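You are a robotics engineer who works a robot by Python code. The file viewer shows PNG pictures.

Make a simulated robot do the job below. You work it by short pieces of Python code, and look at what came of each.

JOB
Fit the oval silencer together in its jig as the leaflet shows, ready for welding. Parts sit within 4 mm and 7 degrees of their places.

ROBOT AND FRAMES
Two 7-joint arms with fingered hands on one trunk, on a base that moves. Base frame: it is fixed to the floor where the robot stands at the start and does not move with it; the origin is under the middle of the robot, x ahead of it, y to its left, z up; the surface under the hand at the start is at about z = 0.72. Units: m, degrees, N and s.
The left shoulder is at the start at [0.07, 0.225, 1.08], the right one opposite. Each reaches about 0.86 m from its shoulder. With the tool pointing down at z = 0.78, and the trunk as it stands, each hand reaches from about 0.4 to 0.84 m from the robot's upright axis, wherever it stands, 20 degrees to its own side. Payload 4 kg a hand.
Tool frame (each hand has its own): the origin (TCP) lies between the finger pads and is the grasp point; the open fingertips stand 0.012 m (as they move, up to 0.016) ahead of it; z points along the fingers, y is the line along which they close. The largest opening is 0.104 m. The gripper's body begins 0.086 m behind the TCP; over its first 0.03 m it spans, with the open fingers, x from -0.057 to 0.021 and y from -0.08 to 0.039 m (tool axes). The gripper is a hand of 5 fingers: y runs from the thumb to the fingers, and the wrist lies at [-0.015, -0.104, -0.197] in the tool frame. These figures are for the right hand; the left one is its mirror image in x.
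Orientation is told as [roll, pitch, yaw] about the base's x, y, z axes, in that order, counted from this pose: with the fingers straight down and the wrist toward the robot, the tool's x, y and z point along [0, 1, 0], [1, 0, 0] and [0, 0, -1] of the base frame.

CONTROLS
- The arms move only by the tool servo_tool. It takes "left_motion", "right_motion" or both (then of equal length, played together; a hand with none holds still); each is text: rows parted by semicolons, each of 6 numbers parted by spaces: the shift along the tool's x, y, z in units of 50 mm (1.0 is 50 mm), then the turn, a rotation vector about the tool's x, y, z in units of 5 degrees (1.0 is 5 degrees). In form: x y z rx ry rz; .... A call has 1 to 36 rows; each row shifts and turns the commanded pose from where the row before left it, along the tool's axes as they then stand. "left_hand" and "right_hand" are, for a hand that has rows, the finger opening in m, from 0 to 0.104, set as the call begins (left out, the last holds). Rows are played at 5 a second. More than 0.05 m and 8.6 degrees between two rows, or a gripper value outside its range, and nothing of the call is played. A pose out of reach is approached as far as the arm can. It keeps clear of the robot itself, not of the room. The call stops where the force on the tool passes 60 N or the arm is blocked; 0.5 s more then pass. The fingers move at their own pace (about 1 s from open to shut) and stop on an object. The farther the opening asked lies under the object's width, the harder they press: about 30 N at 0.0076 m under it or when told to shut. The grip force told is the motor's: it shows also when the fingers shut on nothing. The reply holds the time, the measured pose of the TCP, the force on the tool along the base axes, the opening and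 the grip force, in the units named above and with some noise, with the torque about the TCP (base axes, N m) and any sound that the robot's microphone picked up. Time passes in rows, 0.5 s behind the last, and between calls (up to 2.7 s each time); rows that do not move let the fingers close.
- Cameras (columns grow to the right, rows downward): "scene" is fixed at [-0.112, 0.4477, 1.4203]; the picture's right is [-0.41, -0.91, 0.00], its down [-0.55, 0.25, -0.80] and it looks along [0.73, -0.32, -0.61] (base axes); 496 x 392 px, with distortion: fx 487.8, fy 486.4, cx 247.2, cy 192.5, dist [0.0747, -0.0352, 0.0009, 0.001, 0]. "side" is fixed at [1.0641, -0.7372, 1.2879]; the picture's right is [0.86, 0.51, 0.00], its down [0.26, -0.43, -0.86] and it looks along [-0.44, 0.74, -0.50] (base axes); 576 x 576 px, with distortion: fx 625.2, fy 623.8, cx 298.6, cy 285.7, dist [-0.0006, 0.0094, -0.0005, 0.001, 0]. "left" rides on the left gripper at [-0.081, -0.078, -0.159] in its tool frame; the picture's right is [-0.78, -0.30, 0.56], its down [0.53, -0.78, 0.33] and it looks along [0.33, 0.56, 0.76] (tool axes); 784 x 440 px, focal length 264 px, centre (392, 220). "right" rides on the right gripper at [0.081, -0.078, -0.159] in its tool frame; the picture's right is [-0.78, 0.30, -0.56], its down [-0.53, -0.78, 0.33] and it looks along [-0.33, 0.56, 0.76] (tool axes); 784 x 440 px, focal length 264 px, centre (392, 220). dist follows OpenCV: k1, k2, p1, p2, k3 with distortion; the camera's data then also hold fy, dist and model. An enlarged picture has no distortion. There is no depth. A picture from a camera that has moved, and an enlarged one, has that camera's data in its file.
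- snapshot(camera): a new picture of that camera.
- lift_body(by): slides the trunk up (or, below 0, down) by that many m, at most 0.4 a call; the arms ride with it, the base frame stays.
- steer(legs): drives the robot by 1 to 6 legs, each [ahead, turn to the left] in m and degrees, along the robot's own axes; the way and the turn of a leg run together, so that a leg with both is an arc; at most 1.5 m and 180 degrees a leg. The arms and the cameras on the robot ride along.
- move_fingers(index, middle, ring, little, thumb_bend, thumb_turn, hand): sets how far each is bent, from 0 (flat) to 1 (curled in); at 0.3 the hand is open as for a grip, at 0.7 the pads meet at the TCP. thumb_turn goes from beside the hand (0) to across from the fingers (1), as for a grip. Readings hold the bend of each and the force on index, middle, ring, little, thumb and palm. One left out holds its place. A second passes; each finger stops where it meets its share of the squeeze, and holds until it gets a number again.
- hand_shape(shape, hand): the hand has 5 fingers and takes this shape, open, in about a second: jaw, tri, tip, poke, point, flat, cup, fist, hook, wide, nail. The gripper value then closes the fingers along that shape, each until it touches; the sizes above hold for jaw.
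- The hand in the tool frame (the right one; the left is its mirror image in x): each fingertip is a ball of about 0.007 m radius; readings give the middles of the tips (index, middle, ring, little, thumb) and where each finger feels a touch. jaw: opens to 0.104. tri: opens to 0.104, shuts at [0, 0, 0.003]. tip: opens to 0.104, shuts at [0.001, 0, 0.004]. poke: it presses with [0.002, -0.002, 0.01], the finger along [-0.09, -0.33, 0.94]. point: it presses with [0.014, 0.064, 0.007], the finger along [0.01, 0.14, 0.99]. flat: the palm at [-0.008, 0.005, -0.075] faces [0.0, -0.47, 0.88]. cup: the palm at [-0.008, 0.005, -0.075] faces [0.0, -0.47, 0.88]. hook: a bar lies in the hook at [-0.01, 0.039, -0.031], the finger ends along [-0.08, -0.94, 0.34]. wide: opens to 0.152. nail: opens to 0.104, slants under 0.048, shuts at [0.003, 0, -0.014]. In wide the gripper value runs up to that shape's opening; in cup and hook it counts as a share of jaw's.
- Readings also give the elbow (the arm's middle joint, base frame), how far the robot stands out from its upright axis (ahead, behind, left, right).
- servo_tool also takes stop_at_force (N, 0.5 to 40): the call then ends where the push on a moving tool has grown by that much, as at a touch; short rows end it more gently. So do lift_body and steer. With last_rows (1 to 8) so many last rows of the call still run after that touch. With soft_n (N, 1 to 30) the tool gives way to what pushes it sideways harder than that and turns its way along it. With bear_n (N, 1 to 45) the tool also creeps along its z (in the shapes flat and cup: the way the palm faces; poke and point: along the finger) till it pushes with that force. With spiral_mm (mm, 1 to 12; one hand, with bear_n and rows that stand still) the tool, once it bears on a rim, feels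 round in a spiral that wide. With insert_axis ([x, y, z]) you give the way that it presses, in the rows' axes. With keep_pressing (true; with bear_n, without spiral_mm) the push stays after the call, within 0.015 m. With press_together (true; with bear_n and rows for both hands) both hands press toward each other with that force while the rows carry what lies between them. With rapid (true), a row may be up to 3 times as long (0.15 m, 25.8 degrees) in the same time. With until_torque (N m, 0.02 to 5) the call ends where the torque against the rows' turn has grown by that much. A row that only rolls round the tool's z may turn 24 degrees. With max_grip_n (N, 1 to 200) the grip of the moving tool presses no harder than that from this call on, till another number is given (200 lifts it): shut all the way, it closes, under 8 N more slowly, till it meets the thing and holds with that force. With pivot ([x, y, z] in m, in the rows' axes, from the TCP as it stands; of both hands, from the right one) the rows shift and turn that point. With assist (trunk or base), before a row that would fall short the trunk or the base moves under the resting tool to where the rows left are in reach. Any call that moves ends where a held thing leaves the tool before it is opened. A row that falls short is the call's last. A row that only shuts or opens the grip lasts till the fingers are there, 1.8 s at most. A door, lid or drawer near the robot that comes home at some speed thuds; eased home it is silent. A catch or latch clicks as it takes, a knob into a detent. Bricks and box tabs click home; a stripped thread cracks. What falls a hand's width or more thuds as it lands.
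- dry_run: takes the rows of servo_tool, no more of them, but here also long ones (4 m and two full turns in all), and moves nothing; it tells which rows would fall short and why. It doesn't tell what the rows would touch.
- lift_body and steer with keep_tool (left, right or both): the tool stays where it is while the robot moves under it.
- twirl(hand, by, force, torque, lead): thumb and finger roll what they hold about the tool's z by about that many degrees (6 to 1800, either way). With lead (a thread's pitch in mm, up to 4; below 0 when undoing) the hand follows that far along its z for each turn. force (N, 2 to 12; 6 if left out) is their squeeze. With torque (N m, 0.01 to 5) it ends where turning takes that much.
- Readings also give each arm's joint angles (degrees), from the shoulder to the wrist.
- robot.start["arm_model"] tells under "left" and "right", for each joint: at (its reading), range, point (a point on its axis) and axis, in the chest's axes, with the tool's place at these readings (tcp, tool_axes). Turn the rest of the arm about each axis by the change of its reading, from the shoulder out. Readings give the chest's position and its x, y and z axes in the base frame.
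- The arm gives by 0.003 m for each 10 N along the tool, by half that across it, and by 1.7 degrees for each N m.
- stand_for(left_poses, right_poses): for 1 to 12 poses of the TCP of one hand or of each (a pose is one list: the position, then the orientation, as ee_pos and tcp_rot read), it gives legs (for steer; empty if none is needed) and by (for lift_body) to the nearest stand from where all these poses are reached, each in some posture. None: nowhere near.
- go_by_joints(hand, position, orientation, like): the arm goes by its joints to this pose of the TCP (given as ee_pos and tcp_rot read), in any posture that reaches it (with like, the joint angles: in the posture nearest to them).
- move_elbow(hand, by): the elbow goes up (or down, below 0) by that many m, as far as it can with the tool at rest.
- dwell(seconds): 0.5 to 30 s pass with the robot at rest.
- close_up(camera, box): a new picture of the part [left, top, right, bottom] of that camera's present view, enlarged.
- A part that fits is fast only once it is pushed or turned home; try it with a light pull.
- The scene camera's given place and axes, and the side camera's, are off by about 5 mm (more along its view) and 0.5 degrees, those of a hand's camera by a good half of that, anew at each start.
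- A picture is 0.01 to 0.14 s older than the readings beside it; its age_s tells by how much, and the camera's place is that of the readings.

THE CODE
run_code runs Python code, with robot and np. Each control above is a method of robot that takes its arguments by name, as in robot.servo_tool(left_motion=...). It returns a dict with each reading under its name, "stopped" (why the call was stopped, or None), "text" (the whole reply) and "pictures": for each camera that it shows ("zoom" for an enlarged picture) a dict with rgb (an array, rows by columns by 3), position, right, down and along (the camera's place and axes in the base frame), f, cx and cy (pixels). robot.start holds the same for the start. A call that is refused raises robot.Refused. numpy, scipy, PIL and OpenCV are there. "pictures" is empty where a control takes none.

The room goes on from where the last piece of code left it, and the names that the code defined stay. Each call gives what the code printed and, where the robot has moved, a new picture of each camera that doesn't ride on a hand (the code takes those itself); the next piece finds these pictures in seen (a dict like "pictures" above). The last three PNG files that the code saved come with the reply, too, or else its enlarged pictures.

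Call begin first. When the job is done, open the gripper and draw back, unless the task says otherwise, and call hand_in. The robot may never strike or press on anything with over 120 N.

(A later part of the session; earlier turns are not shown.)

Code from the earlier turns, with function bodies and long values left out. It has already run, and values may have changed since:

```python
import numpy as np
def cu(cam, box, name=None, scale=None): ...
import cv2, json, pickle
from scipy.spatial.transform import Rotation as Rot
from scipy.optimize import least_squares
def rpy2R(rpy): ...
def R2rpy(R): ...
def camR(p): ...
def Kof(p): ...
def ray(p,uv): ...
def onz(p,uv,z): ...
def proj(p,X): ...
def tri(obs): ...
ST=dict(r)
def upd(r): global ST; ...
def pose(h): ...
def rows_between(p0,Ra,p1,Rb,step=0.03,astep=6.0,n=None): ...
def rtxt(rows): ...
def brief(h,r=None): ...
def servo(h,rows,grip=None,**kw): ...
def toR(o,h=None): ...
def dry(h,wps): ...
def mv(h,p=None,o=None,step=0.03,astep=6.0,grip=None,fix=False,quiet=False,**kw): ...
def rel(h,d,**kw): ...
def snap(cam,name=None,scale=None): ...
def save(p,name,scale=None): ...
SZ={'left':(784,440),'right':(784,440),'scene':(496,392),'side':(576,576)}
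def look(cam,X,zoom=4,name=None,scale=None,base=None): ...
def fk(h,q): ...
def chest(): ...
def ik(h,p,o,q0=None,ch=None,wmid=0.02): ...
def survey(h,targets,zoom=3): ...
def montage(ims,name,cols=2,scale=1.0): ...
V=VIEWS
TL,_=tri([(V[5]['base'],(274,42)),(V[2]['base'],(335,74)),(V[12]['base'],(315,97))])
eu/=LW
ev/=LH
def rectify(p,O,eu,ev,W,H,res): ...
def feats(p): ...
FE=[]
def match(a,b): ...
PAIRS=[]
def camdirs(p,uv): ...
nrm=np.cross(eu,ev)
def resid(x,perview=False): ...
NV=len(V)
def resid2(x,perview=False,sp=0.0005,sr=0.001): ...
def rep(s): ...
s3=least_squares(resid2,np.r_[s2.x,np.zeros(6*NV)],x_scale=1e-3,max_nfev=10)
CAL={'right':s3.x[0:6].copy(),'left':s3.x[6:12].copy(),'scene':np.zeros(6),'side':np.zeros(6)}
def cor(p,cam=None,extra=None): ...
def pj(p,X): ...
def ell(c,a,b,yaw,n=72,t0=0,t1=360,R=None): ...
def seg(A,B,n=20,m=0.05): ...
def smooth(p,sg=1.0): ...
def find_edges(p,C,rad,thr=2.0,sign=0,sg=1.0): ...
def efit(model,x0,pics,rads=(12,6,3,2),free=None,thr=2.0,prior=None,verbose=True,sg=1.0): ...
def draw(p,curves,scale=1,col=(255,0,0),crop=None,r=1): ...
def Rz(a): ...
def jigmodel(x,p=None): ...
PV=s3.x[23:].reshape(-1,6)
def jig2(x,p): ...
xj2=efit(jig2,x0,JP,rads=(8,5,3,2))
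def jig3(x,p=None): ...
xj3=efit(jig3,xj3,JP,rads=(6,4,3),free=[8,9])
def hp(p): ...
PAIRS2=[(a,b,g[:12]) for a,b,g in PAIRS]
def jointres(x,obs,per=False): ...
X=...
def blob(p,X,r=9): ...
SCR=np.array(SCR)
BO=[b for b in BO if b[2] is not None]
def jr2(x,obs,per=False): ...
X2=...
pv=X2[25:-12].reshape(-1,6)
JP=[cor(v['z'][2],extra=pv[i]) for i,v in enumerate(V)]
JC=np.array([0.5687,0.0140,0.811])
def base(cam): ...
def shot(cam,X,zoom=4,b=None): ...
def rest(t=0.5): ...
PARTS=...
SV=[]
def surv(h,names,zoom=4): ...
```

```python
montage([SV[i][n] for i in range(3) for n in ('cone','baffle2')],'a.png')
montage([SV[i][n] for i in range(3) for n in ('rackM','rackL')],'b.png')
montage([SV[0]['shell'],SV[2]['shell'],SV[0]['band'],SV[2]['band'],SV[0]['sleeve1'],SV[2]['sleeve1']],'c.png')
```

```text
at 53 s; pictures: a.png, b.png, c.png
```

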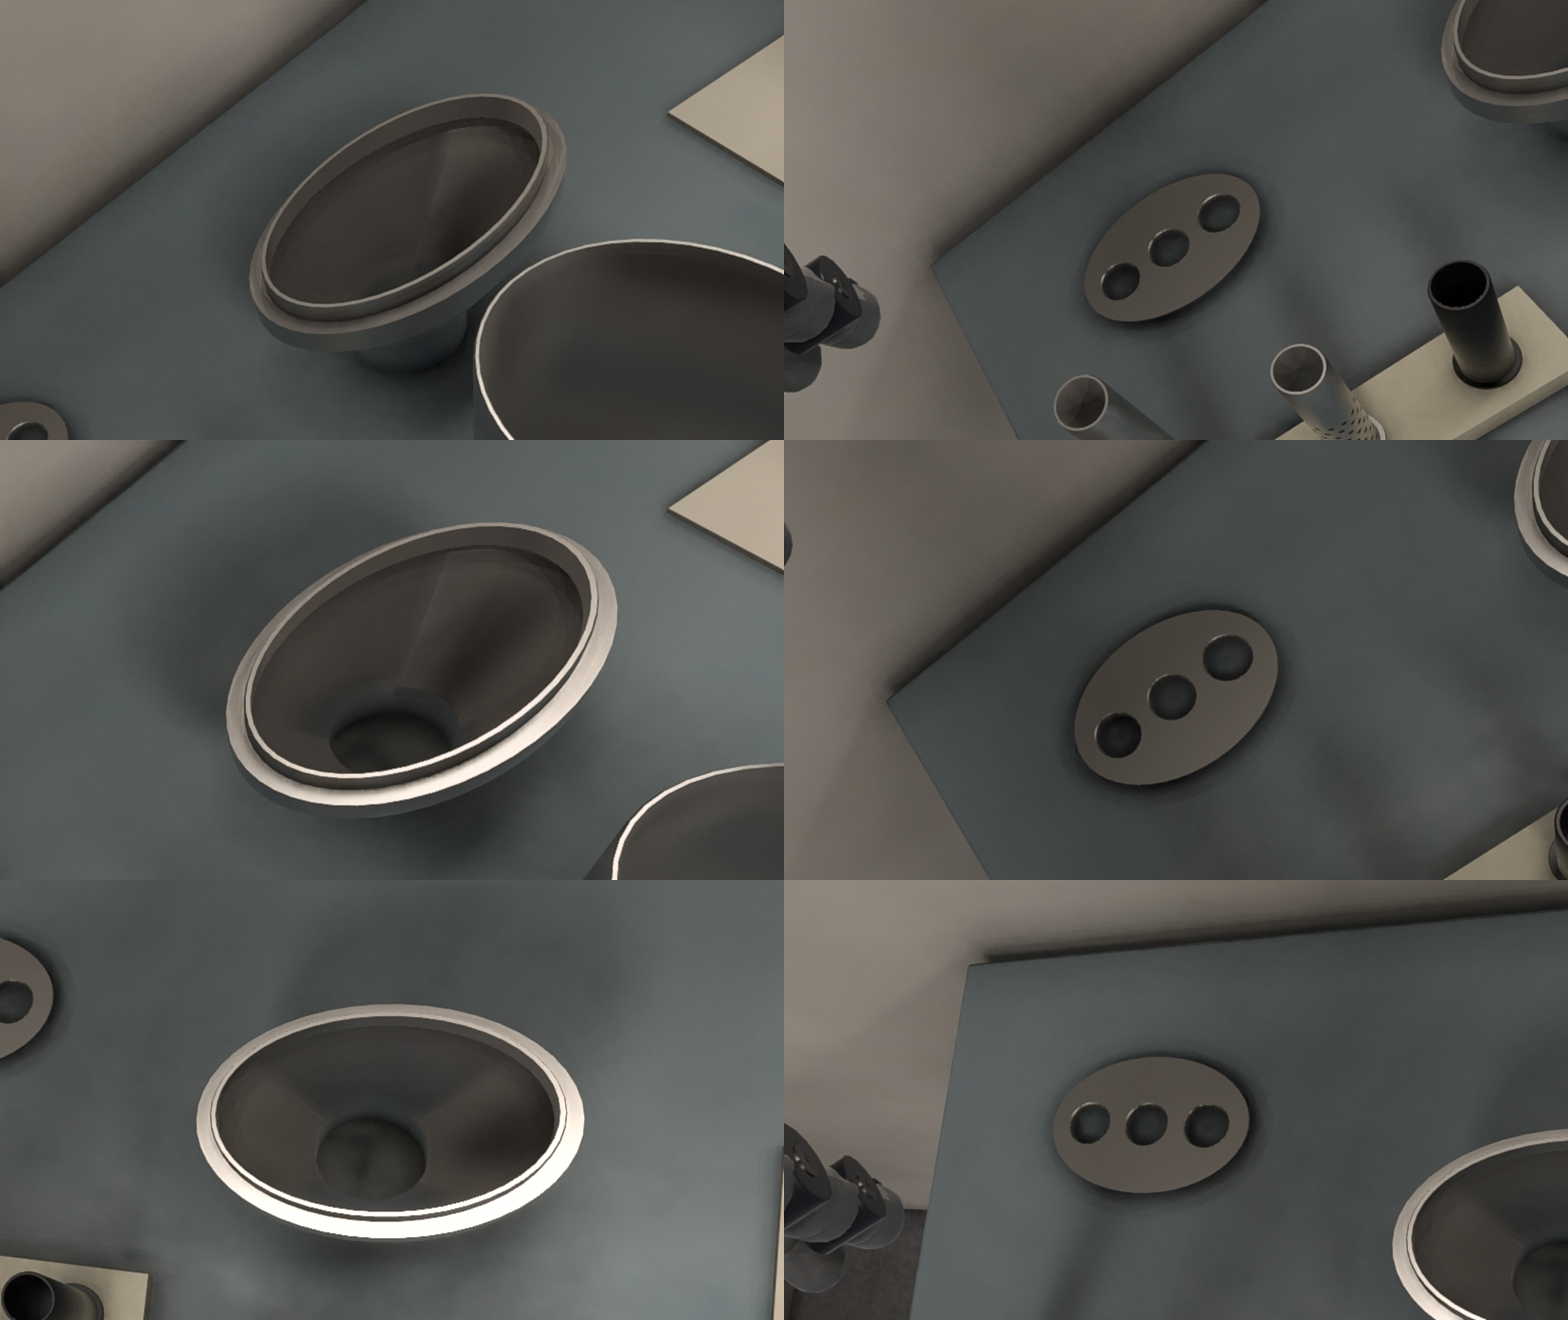

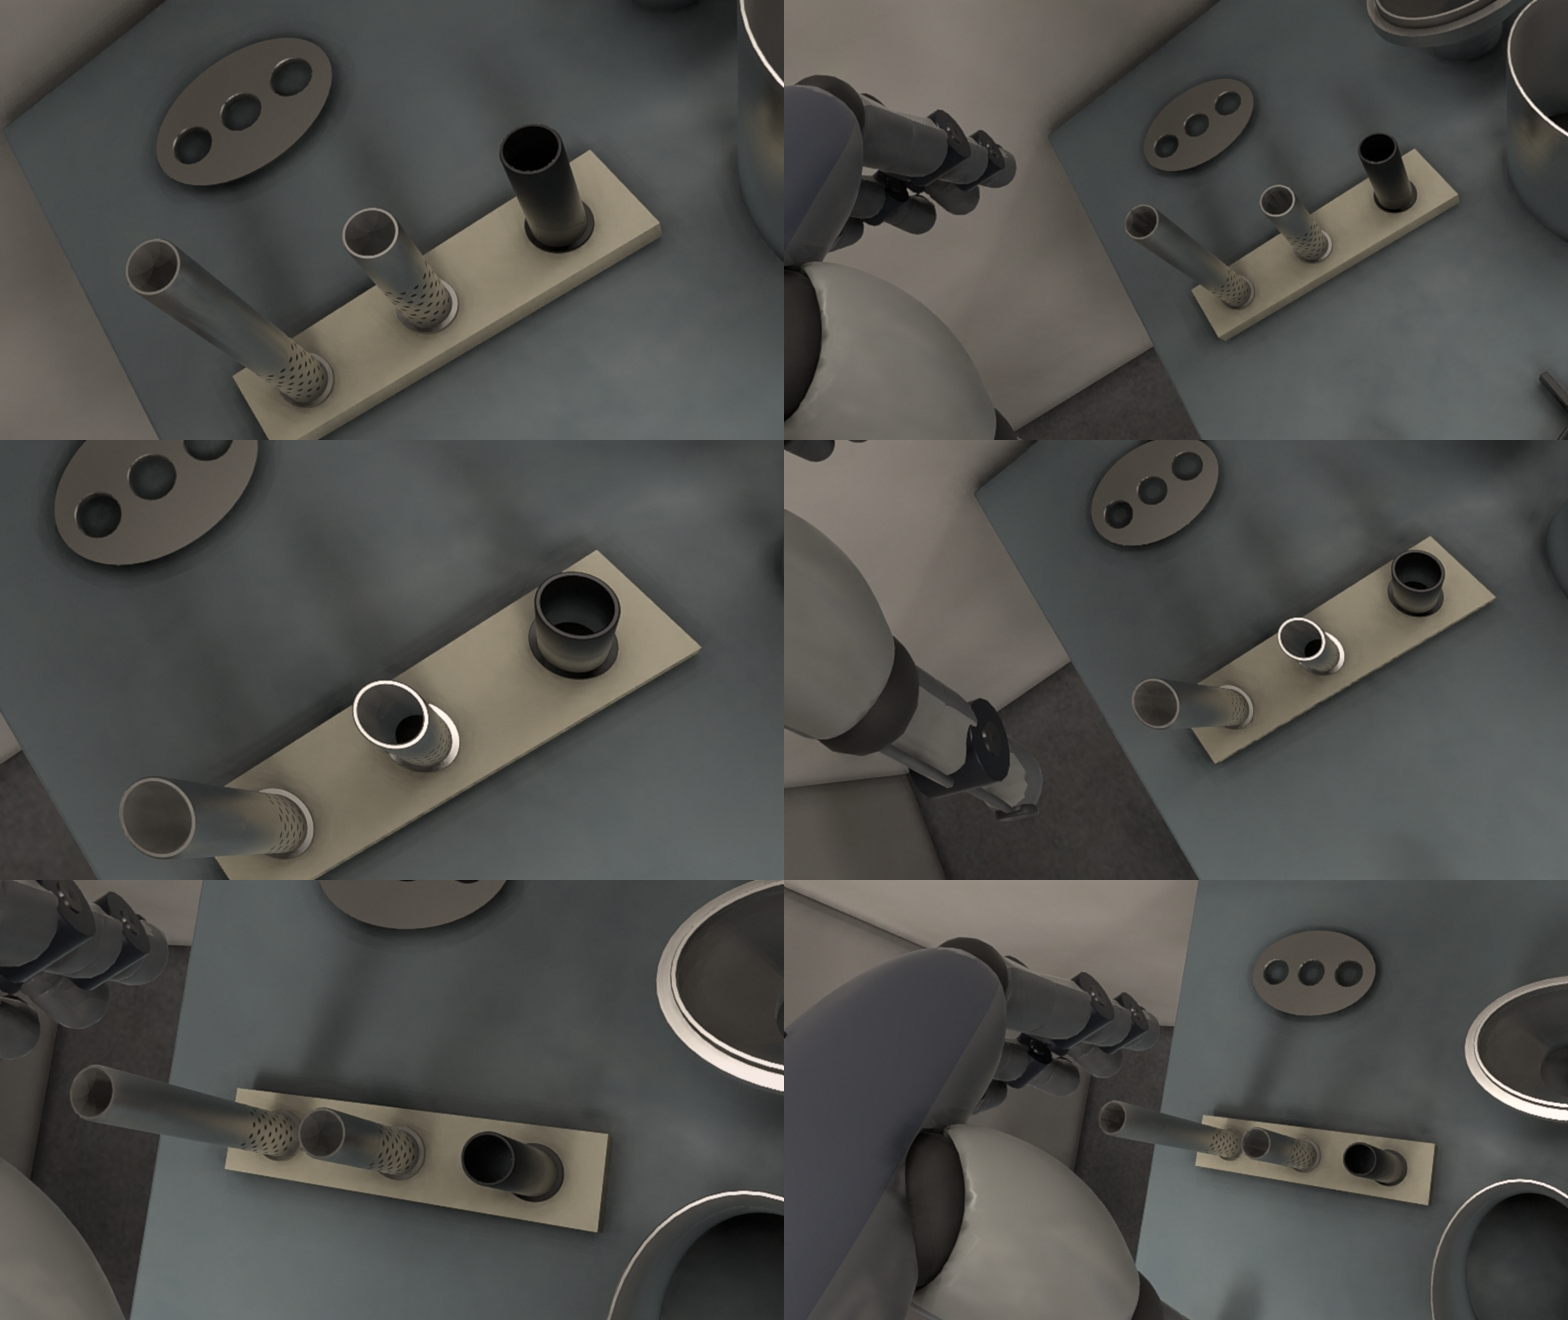

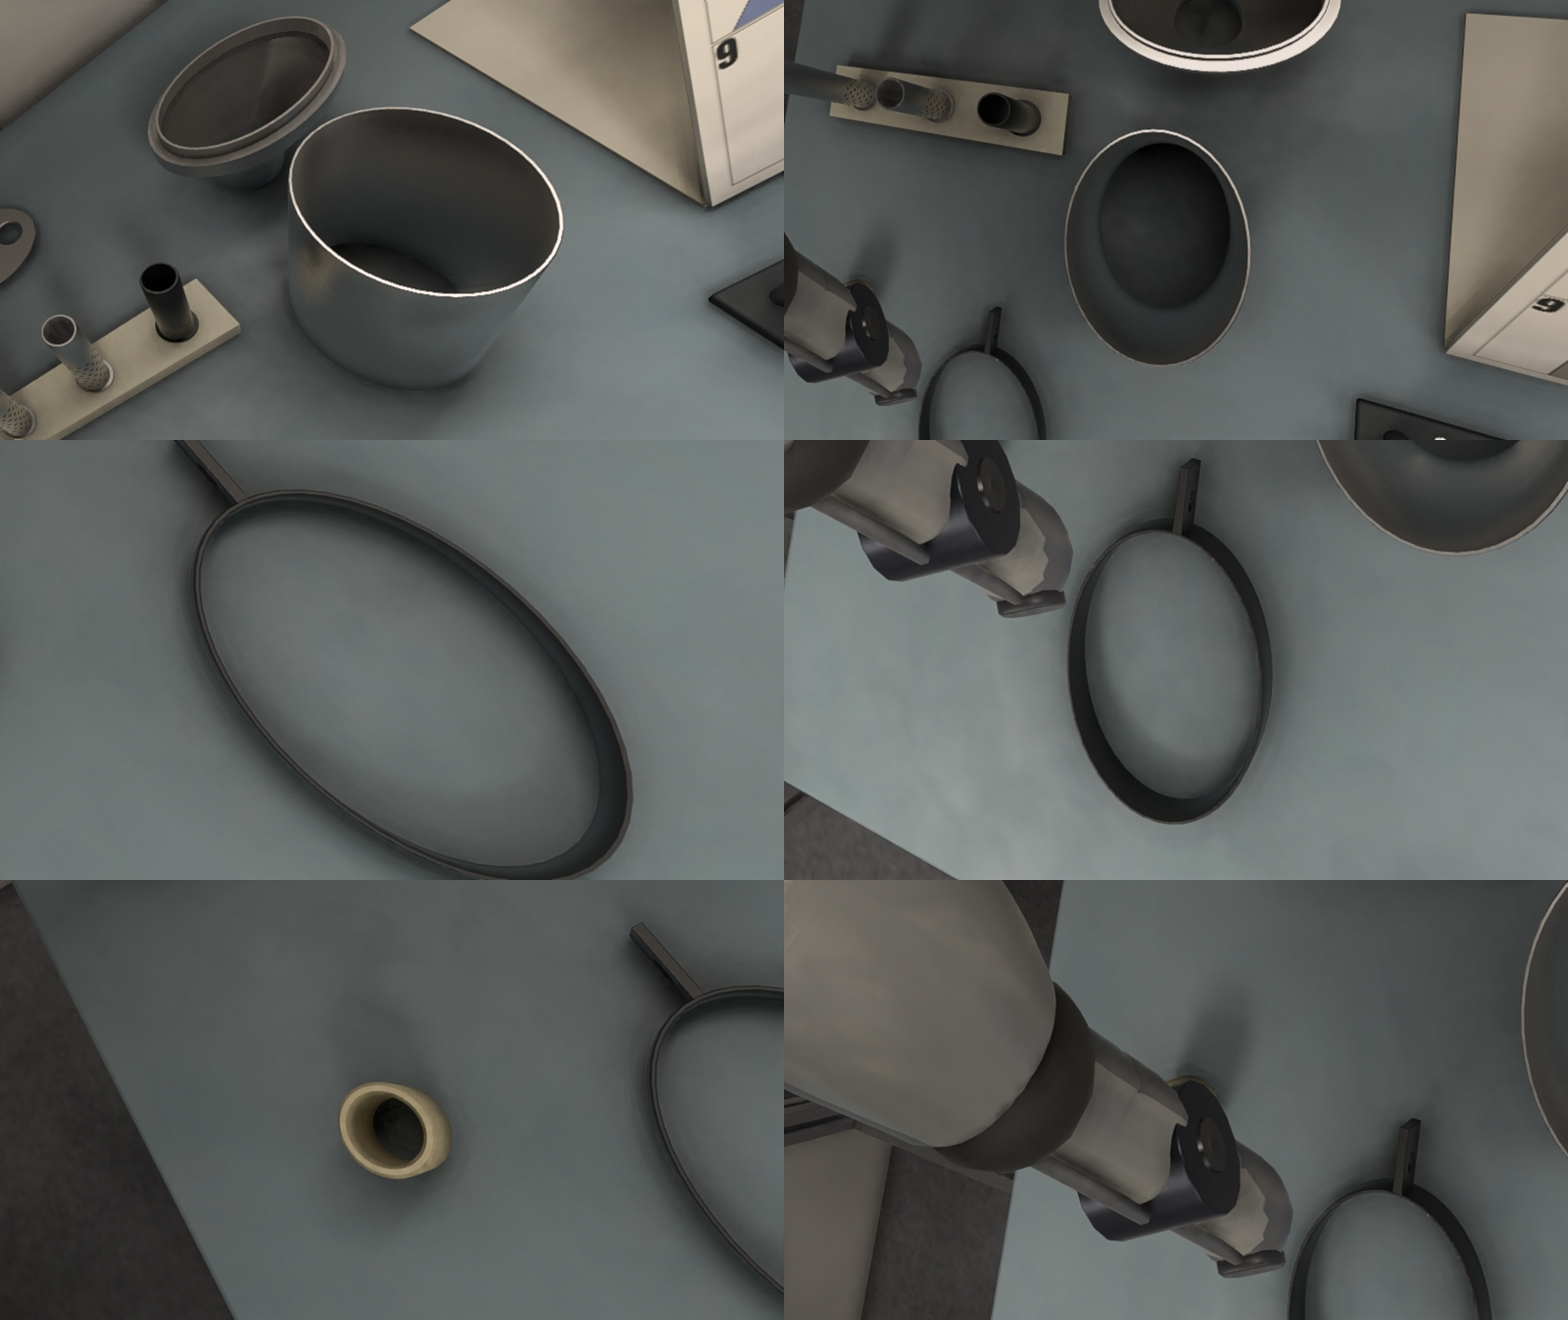

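```python
def em(x,p=None): return [ell(x[:3],x[3],x[4],x[5],90)]
def cm(x,p=None): return [ell(x[:3],x[3],x[3],0,48)]
def ptsfit(obs,x0,circle=False,fixz=False):
    def f(x):
        out=[]
        for p,uv in obs:
            P=(np.atleast_2d(onz(p,uv,x[2]))-x[:3])
            if circle: out.append((np.linalg.norm(P[:,:2],axis=1)-x[3])*1000)
            else:
                P=P@Rz(x[5]); r=np.hypot(P[:,0]/x[3],P[:,1]/x[4]); out.append((r-1)*np.sqrt(x[3]*x[4])*1000)
        out.append([(x[2]-x0[2])*(1e5 if fixz else 1)])
        return np.concatenate(out)
    s=least_squares(f,np.array(x0,float),x_scale='jac'); return s.x
P=[SV[i]['cone'] for i in range(3)]
top=ptsfit([(P[0],[(265,277),(310,306),(546,140),(485,94),(380,128),(430,271)]),(P[1],[(246,266),(335,339),(598,165),(495,82),(380,114),(480,298)]),(P[2],[(211,245),(565,245),(388,132),(388,337)])],[0.78,0.27,0.82,0.052,0.034,110])
print(top); top=efit(em,top,P,rads=(3,2,1.5)); print('cone lip',top)
fl=ptsfit([(P[1],[(226,275),(345,366),(618,172),(500,316)]),(P[2],[(197,245),(584,245),(388,358),(388,123)])],top-[0,0,0.01,-0.005,-0.005,0])
print(fl); fl=efit(em,fl,P[1:],rads=(3,2,1.5)); print('cone flange',fl)
o=[draw(p,em(top)+em(fl)) for p in P[:2]]
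P=[SV[i]['baffle2'] for i in range(3)]
bf2=ptsfit([(P[0],[(301,280),(345,322),(477,212),(430,173),(360,198),(420,296)]),(P[1],[(291,287),(355,345),(494,225),(432,170),(350,198),(440,311)]),(P[2],[(269,250),(465,240),(370,176),(362,313)])],[0.79,0.47,0.727,0.05,0.033,130])
bf2=efit(em,bf2,P,rads=(3,2,1.5)); print('baffle2',bf2)
def bafm(x,p=None):
    u=Rz(x[5])[:,0]
    return [ell(x[:3],x[3],x[4],x[5],90)]+[ell(x[:3]+k*x[6]*u,x[7],x[7],0,32) for k in (-1,0,1)]
bf2=efit(bafm,np.r_[bf2,0.032,0.0115],P,rads=(4,3,2)); print('baffle2',bf2)
o+=[draw(p,bafm(bf2)) for p in P[1:]]
P=[SV[i]['shell'] for i in (0,2)]
sh=ptsfit([(P[0],[(289,180),(390,106),(564,222),(460,297),(345,265),(510,145)]),(P[1],[(370,128),(282,245),(466,248),(378,365)])],[0.65,0.24,0.87,0.057,0.04,30])
sh=efit(em,sh,P,rads=(3,2,1.5)); print('shell',sh)
o+=[draw(p,em(sh)) for p in P]
montage(o,'a.png')
```

```text
[  0.7731   0.2719   0.8197   0.0527   0.0356 110.0378]
 pic 0 inl 59/90 med 0.40; pic 1 inl 34/90 med 0.52; pic 2 inl 55/90 med 0.32;
cone lip [  0.7728   0.272    0.82     0.0523   0.035  110.5189]
[  0.7733   0.2722   0.8108   0.0586   0.0422 109.9604]
 pic 0 inl 53/90 med 0.27; pic 1 inl 50/90 med 0.16;
cone flange [  0.7734   0.2721   0.8095   0.0585   0.0422 110.4755]
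 pic 0 inl 89/90 med 0.08; pic 1 inl 15/90 med 0.98; pic 2 inl 88/90 med 0.08;
baffle2 [  0.7818   0.4776   0.7309   0.053    0.0371 106.3488]
 pic 0 inl 158/186 med 0.16; pic 1 inl 50/186 med 1.18; pic 2 inl 164/186 med 0.15;
baffle2 [  0.7819   0.4776   0.7307   0.053    0.0372 106.243    0.0318   0.0114]
 pic 0 inl 70/90 med 0.22; pic 1 inl 65/90 med 0.27;
shell [ 0.6382  0.2454  0.8696  0.055   0.0389 16.3166]
at 53 s; pictures: a.png
```

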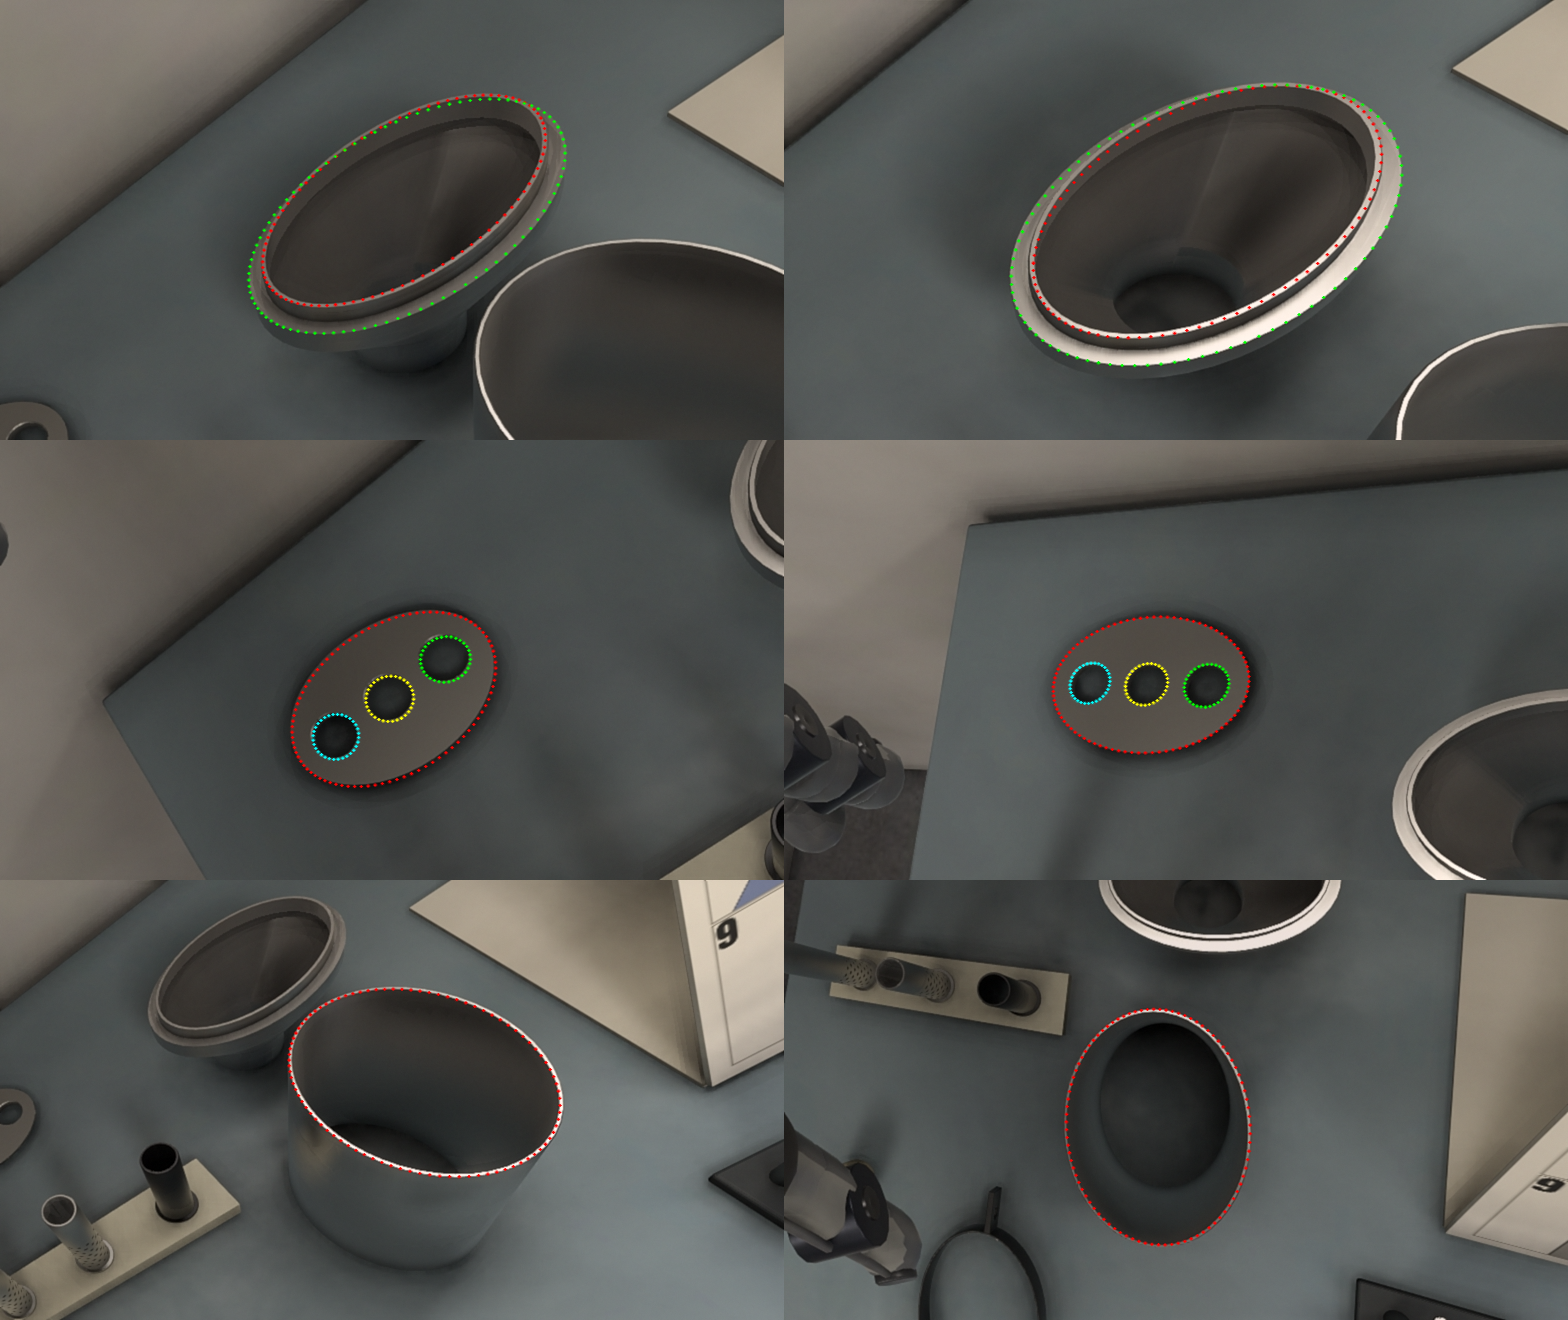

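```python
P=[SV[i]['rackM'] for i in range(3)]
TUB={}
for n,pts in dict(L=[(153,266),(156,378),(91,212)],M=[(370,234),(390,275),(322,253)],B=[(530,150),(578,167),(488,280)]).items():
    c,res=tri(list(zip(P,pts))); x=efit(cm,np.r_[c,0.0095],P,rads=(4,3,2),verbose=False); TUB[n]=x; print(n,c,res,x)
for n,pts in dict(L=[(305,378),(281,382),(279,252)],M=[(427,303),(423,296),(397,270)],B=[(559,224),(574,204),(533,293)]).items():
    c,res=tri(list(zip(P,pts))); x=efit(cm,np.r_[c,0.013],P,rads=(4,3,2),verbose=False); TUB[n+'c']=x; print(n,'collar',c,res,x)
o=[draw(p,[cm(x)[0] for x in TUB.values()]) for p in P]
P=[SV[i]['band'] for i in (0,2)]
bd=ptsfit([(P[0],[(196,140),(290,50),(632,350),(450,105),(300,340),(580,225)]),(P[1],[(284,240),(478,250),(375,90),(390,384)])],[0.45,0.285,0.74,0.06,0.043,30])
bd=efit(em,bd,P,rads=(3,2,1.5)); print('band',bd)
o+=[draw(p,em(bd)) for p in P]
montage(o,'a.png')
PARTS.update(baffle1=(0.63,-0.2,0.728),lid=(0.635,-0.385,0.728),sleeve2=(0.96,-0.10,0.75))
RN=['baffle1','lid']
for p,o in [((0.56,-0.40,0.95),(0,0,15)),((0.60,-0.30,0.93),(0,0,-25))]:
    print(dry('right',[(p,o)])[:100])
    mv('right',p,o); surv('right',RN); print(ST['right_elbow'],ST['right_joint angles'])
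montage([d.get(n,d['base']) for d in SV[3:] for n in ['base']+RN],'b.png',3,0.7)
```

```text
L [0.6227 0.4759 0.9122] [0.0006 0.0005 0.0004] [0.6225 0.4758 0.9121 0.0093]
M [0.6424 0.4144 0.8362] [0.0003 0.0005 0.0003] [0.6434 0.4146 0.8346 0.0094]
B [0.6615 0.3526 0.8219] [0.0002 0.0005 0.0005] [0.663  0.3526 0.8202 0.0094]
L collar [0.6234 0.4751 0.7415] [0.0006 0.0007 0.0009] [0.6234 0.4763 0.7385 0.0131]
M collar [0.6426 0.4135 0.7426] [0.0006 0.0006 0.0009] [0.6433 0.4147 0.7378 0.0133]
B collar [0.6615 0.3525 0.7402] [0.0001 0.0004 0.0003] [0.6616 0.3525 0.7403 0.0134]
 pic 0 inl 63/90 med 0.29; pic 1 inl 63/90 med 0.19;
band [ 0.4471  0.2885  0.7445  0.0573  0.0415 18.6721]
every row is in reach
right fingertips at the last pose, as now bent (base frame): [[0.613, -0.377, 
right t=54.1 pos=[0.5596, -0.3991, 0.9495] rot=[-0.1, 0.1, 15.0] F=[-0.6, 0.0, 0.4] T=[0.0, 0.0, -0.01] w=0.1038 g=0.1 | right joints allow a turn about the tool's z of: [170.0, -160.0]
[0.1674, -0.5383, 1.1822] [57.6, 73.3, -65.6, 96.7, 74.5, -47.7, 9.4]
every row is in reach
right fingertips at the last pose, as now bent (base frame): [[0.655, -0.318, 
right t=56.6 pos=[0.5999, -0.2994, 0.9327] rot=[0.5, 0.3, -25.4] F=[0.5, 0.3, -0.2] T=[-0.01, -0.01, 0.02] w=0.1038 g=0.1 | right joints allow a turn about the tool's z of: [150.0, -160.0]
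[0.2615, -0.4713, 1.1264] [58.5, 51.2, -65.8, 99.4, 36.5, -78.9, 72.1]
at 57 s; pictures: scene, side, a.png, b.png
```

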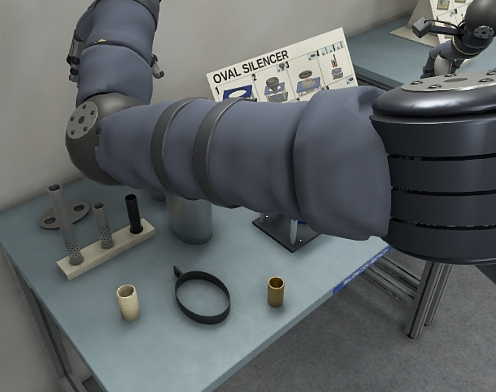

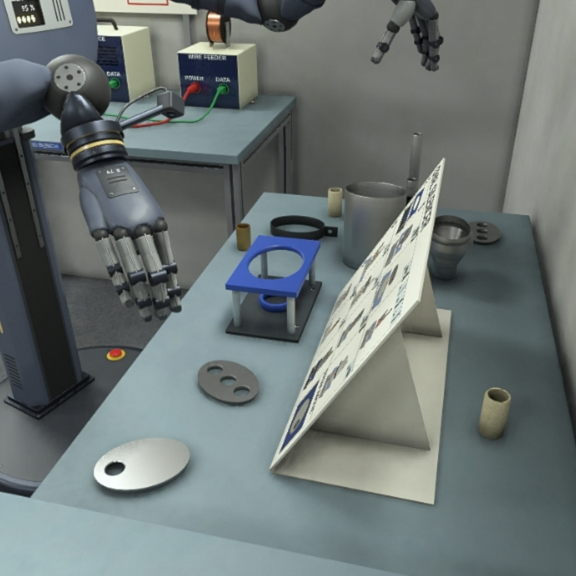

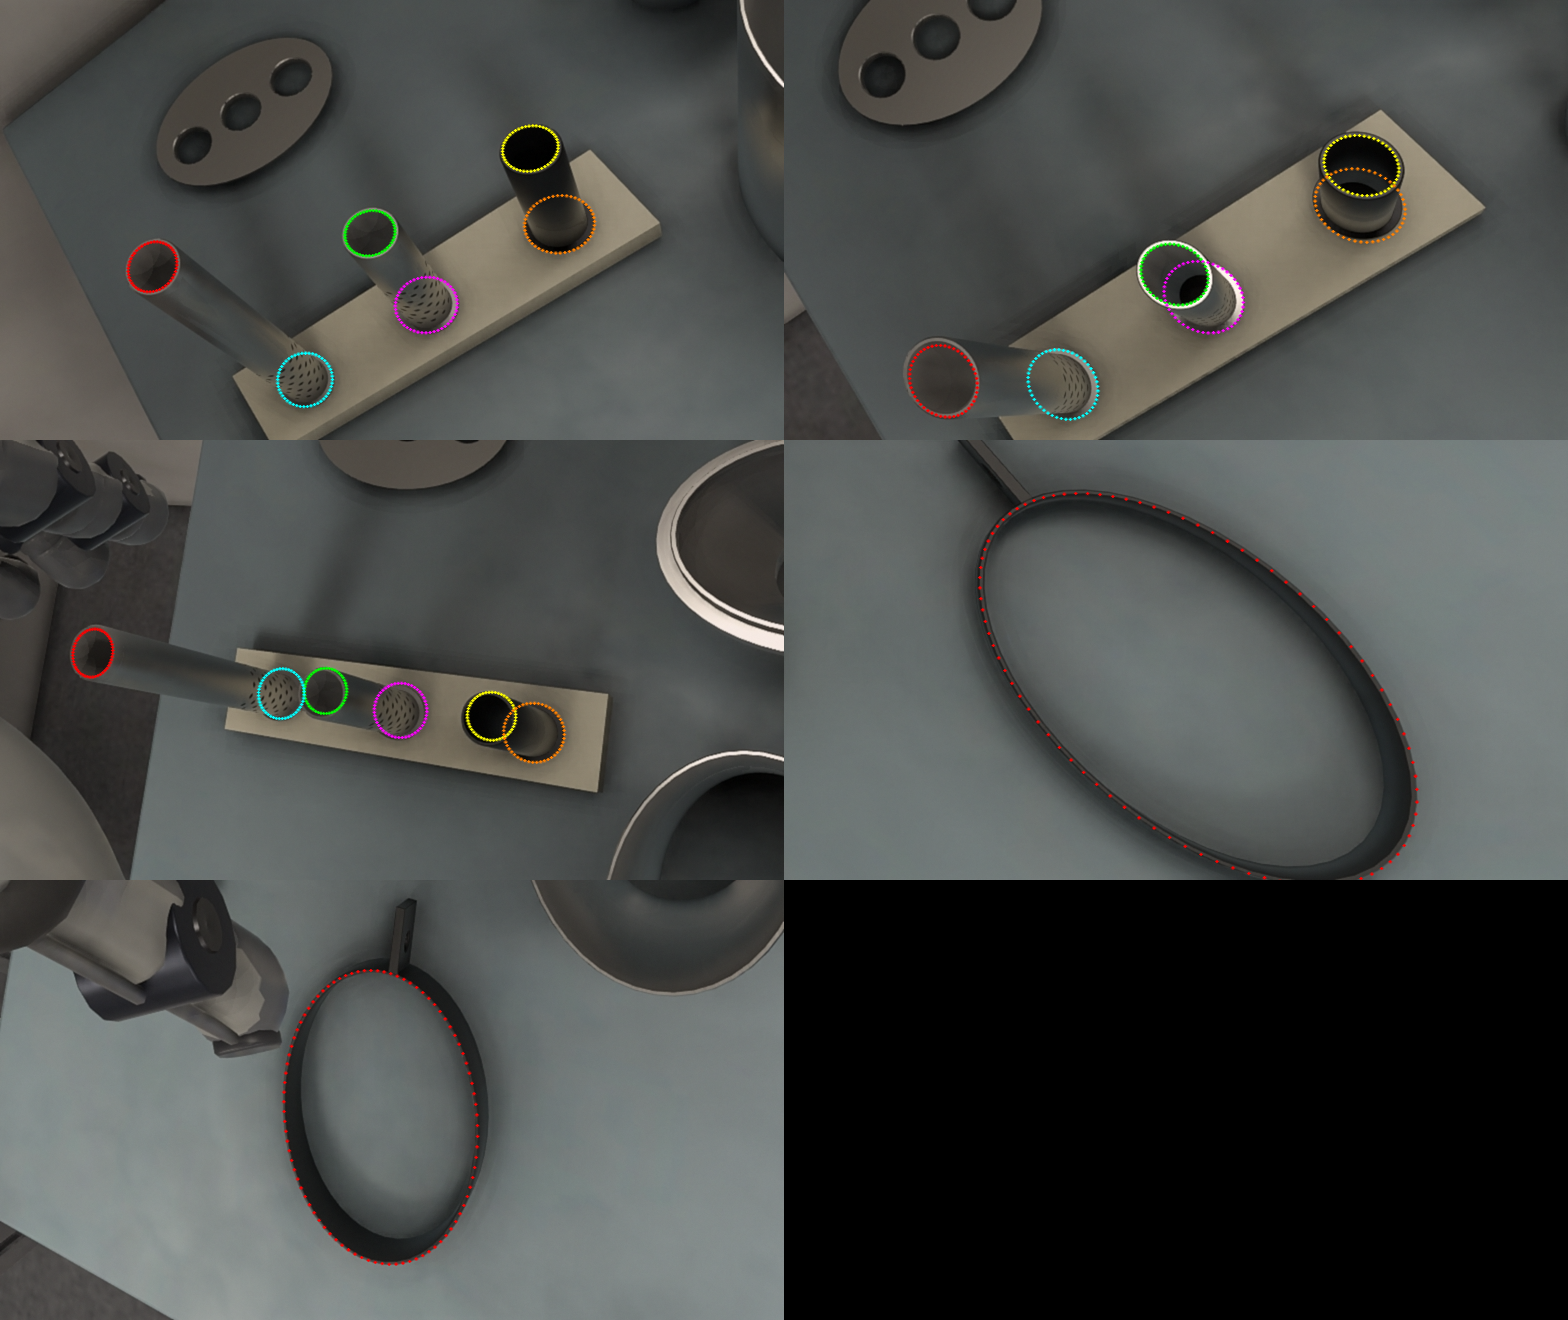

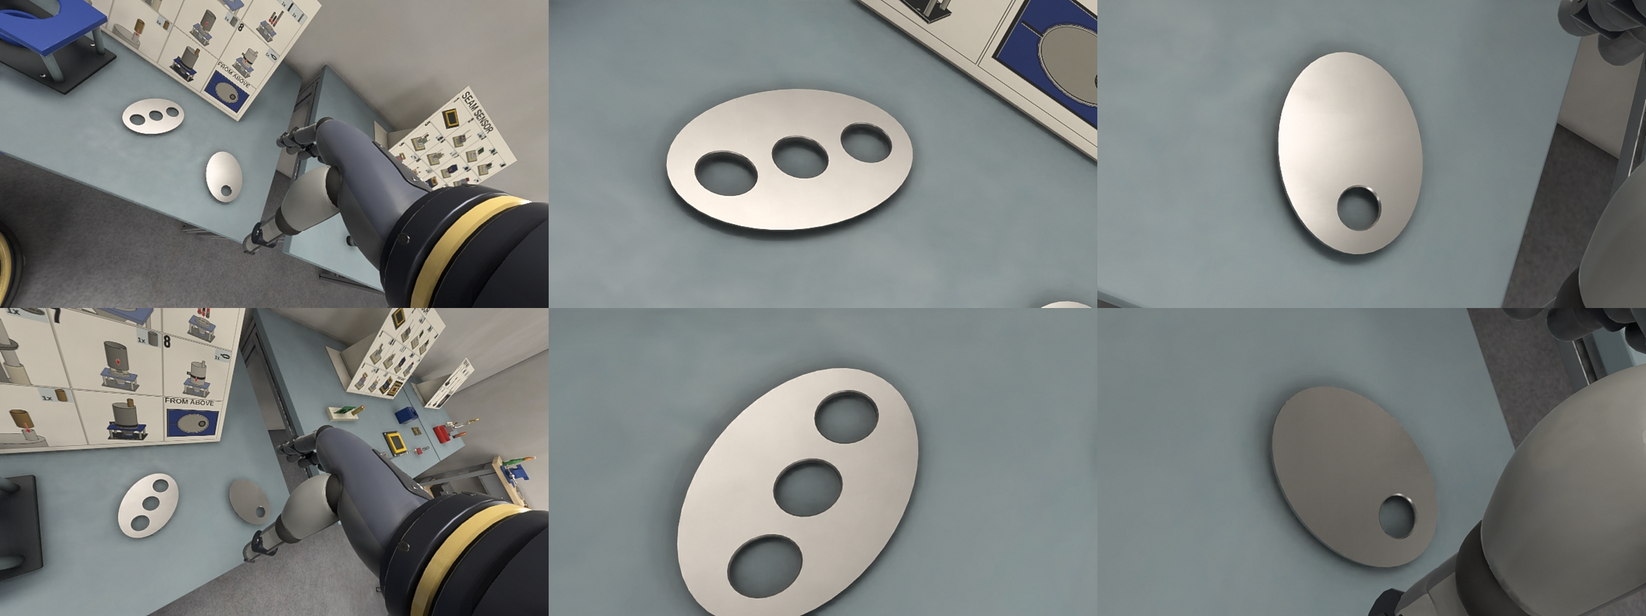

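```python
def m07(pts,col,row): return [((u/0.7-784*col),(v/0.7-440*row)) for u,v in pts]
P=[SV[3]['baffle1'],SV[4]['baffle1']]
bf1=ptsfit([(P[0],m07([(666,165),(913,155),(795,89),(780,230)],1,0)),(P[1],m07([(677,540),(918,445),(840,368),(750,405),(870,560)],1,1))],[0.63,-0.2,0.729,0.053,0.037,-20])
bf1=efit(bafm,np.r_[bf1,0.032,0.0115],P,rads=(5,3,2)); print('baffle1',bf1)
o=[draw(p,bafm(bf1)) for p in P]
P=[SV[3]['lid'],SV[4]['lid']]
lid=ptsfit([(P[0],m07([(1279,145),(1423,160),(1342,52),(1358,254)],2,0)),(P[1],m07([(1272,445),(1328,386),(1437,500),(1382,567)],2,1))],[0.63,-0.38,0.731,0.056,0.04,50])
def lidm(x,p=None):
    u=Rz(x[5])[:,0]
    return [ell(x[:3],x[3],x[4],x[5],90),ell(x[:3]+x[6]*u,x[7],x[7],0,32)]
print(lid)
lid=efit(lidm,np.r_[lid,-0.032,0.012],P,rads=(5,3,2)); print('lid',lid)
o+=[draw(p,lidm(lid)) for p in P]
montage(o,'a.png')
SD={n:shot('side',X,6) for n,X in dict(jig=JC,baffle1=bf1[:3],lid=lid[:3],cone=top[:3]-[0,0,0.04],tube=TUB['L'][:3]-[0,0,0.03],sleeve2=(0.965,-0.095,0.745),baffle2=bf2[:3],band=bd[:3],brass=(0.39,0.175,0.745)).items()}
montage([draw(SD['jig'],jig3(X2[15:25])[:4]),draw(SD['baffle1'],bafm(bf1)),draw(SD['lid'],lidm(lid)),draw(SD['cone'],em(top)+em(fl)),draw(SD['tube'],cm(TUB['L'])+cm(TUB['M'])+em(sh)),draw(SD['baffle2'],bafm(bf2))],'b.png',3)
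```

```text
pic 0 inl 78/186 med 0.87; pic 1 inl 168/186 med 0.12;
baffle1 [  0.6191  -0.1955   0.7314   0.0524   0.0368 -17.5002   0.0315   0.0117]
[ 0.6277 -0.3752  0.7317  0.0556  0.0398 47.1482]
 pic 0 inl 82/122 med 0.31; pic 1 inl 57/122 med 0.47;
lid [ 0.6277 -0.3749  0.7319  0.0557  0.0402 46.3271 -0.0322  0.0117]
at 57 s; pictures: a.png, b.png
```

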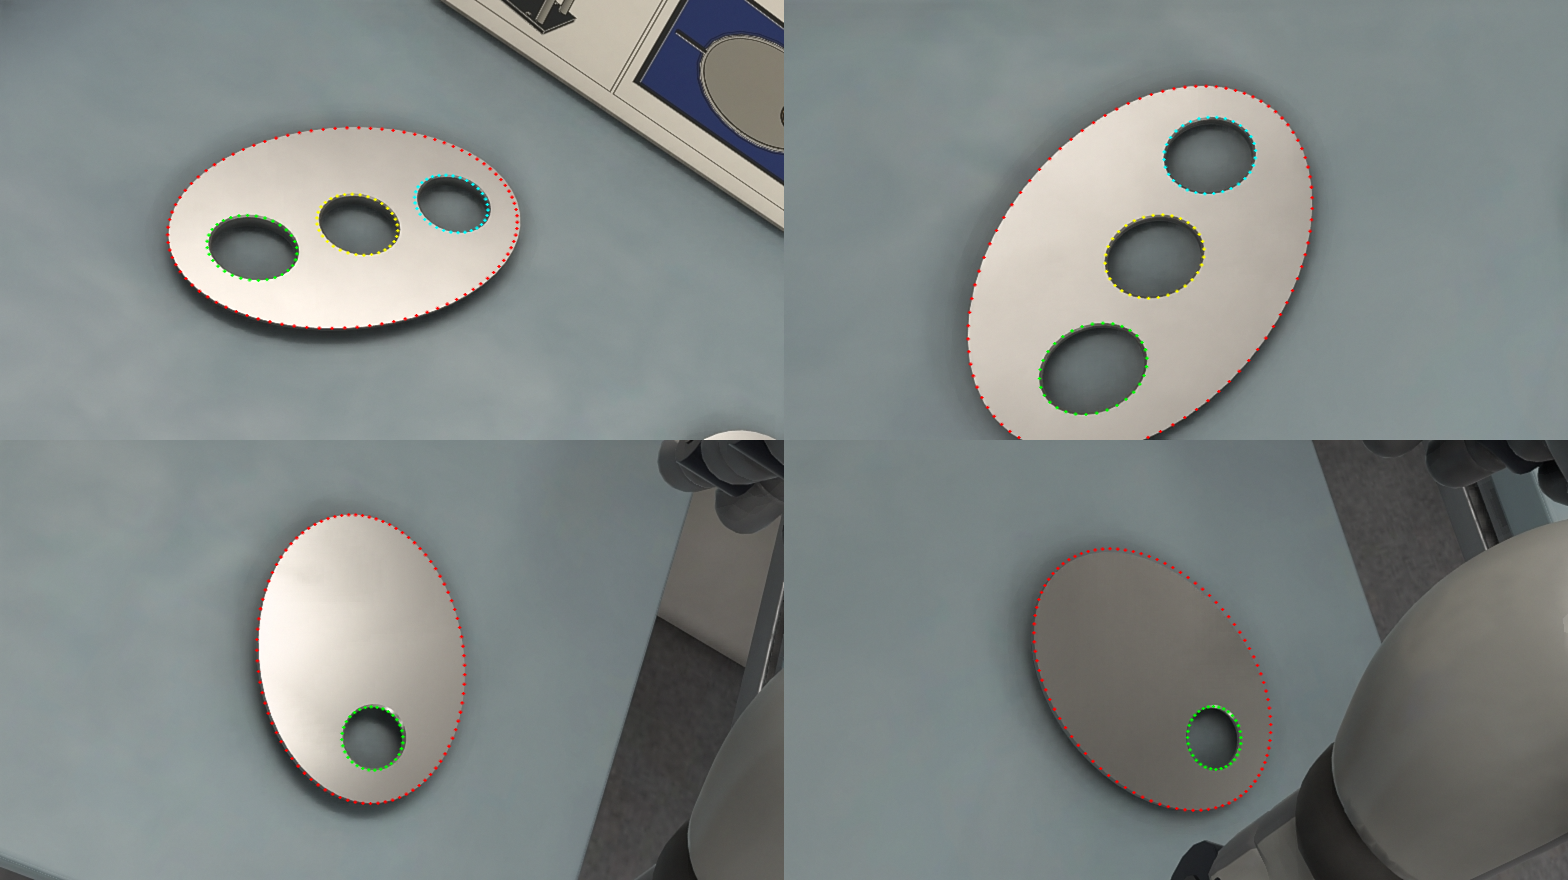

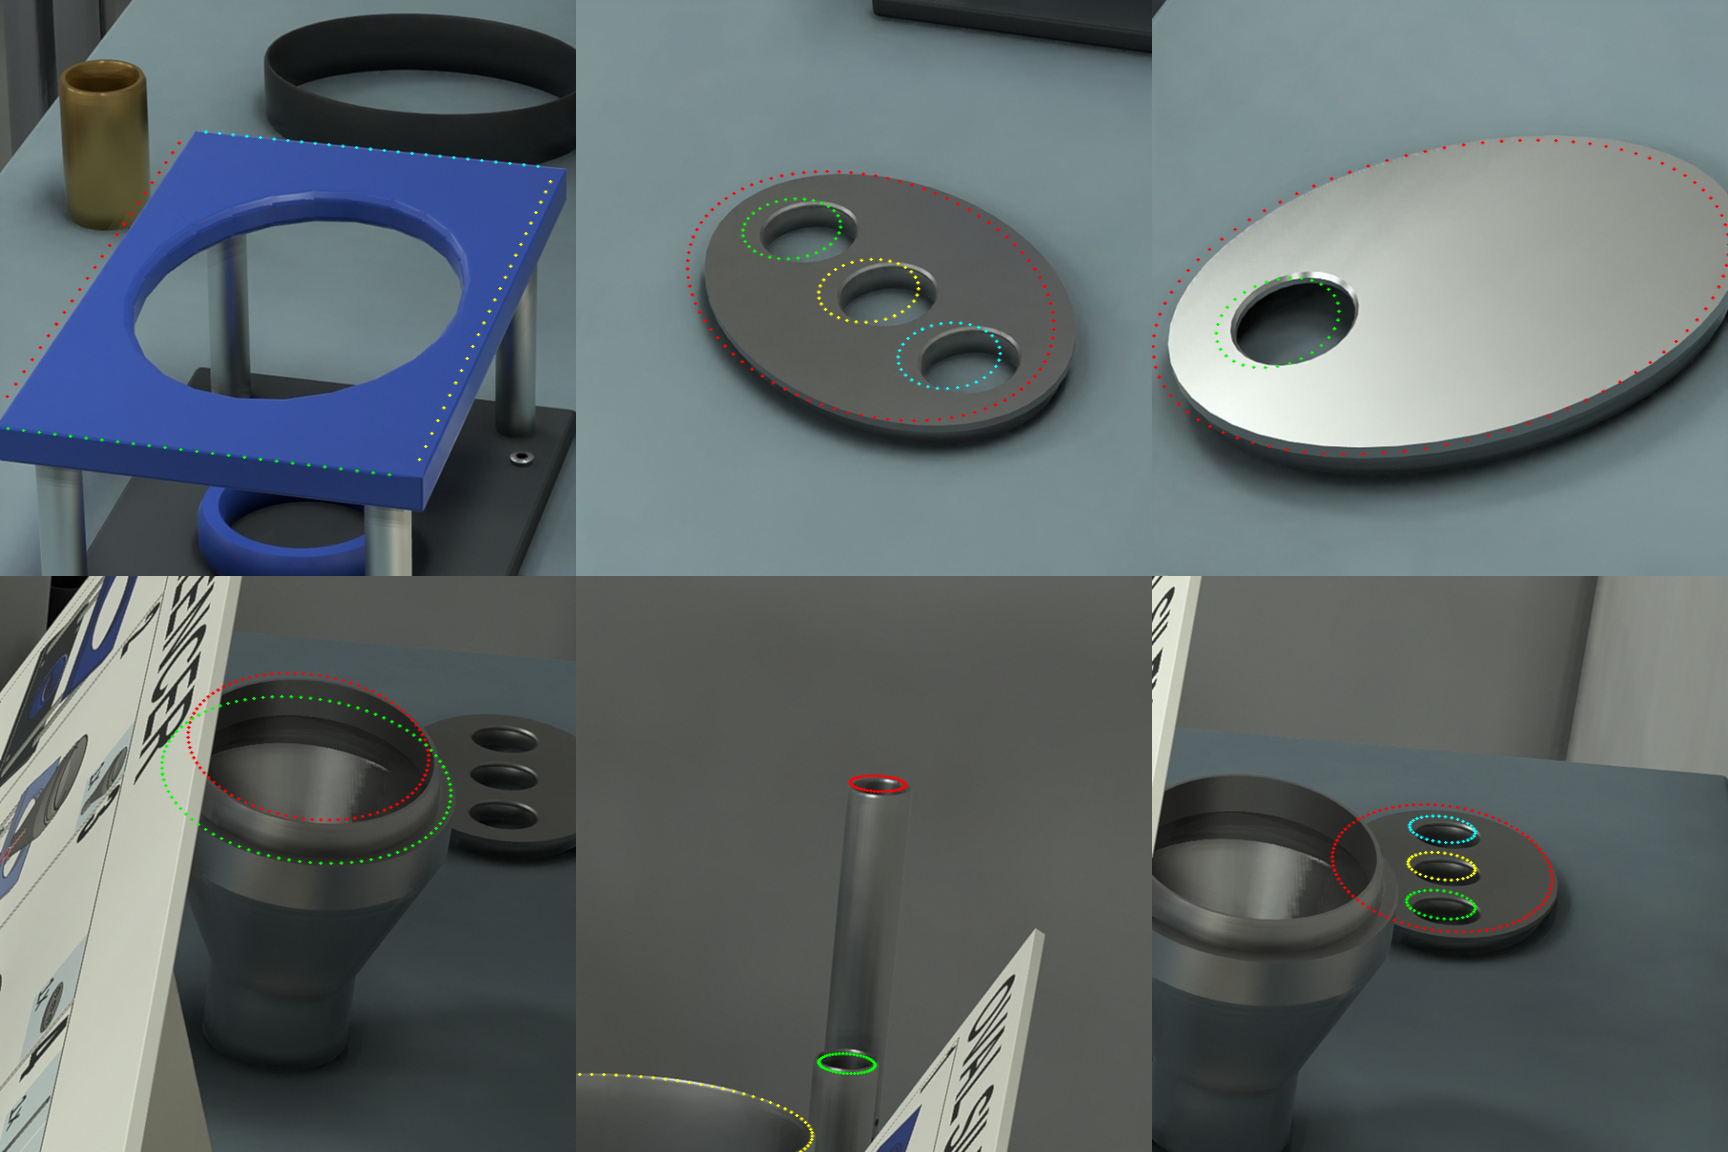

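```python
xJ=X2[15:25].copy(); SCR=X2[-12:].reshape(4,3)
KJ=[xJ[:3]+Rz(xJ[3])@np.array([sx*xJ[4]/2,sy*xJ[5]/2,0]) for sx,sy in ((1,1),(1,-1),(-1,-1),(-1,1))]
ob=[(SD['jig'],KJ[0],(196,131),3),(SD['jig'],KJ[1],(566,169),3),(SD['jig'],KJ[2],(422,478),3),(SD['jig'],SCR[3],(521,457),3),
(SD['baffle1'],np.r_[bf1[:2],0.7305],(312,294),1),(SD['lid'],lid[:3]+lid[6]*Rz(lid[5])[:,0],(142,318),1),(SD['tube'],TUB['L'][:3],(304,211),1),(SD['tube'],TUB['M'][:3],(271,485),1),(SD['baffle2'],bf2[:3],(293,294),1)]
def f(c):
    CAL['side']=c
    return np.r_[np.concatenate([(pj(cor(p),X)[0]-uv)*w/3 for p,X,uv,w in ob]),c[:3]/0.007,c[3:]/0.009]
s=least_squares(f,np.zeros(6),x_scale=1e-3); f(s.x); print(s.x[:3]*1000,np.degrees(s.x[3:]),s.fun.round(1))
SD={k:cor(v) for k,v in SD.items()}
print('cone bottom',)
# profile readings
def zat(p,uv,xy):
    v=ray(p,uv)[0]; o=p['position']; t=((np.array(xy)-o[:2])@v[:2])/(v[:2]@v[:2]); return o+v*t
pb=shot('side',bf1[:3]+[0.02,-0.03,0],12); pl=shot('side',lid[:3]+[0.02,-0.03,0],12)
montage([draw(pb,bafm(bf1)+[ell(bf1[:3]-[0,0,0.009],bf1[3]-0.003,bf1[4]-0.003,bf1[5])]),draw(pl,lidm(lid)+[ell(lid[:3]-[0,0,0.011],lid[3]-0.003,lid[4]-0.003,lid[5])]),draw(SD['cone'],em(top)+em(fl)+[ell(np.r_[top[:2],0.721],0.021,0.021,0),ell(np.r_[top[:2],0.7975],0.0585,0.0422,110)]),SD['sleeve2'],SD['brass'],draw(SD['band'],em(bd))],'a.png',3)
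```

```text
[ 45.6404  45.7041 -55.2762] [ 1.5833 -3.0238  4.1453] [ 28.3  -6.9   6.  -38.3   8.9 -66.  -61.  153.8  17.8 -26.8  39.3 -37.8 -10.5 -12.2  -3.1 -14.2   1.3 -30.4   6.5   6.5  -7.9   3.1  -5.9   8. ]
cone bottom
at 57 s; pictures: a.png
```

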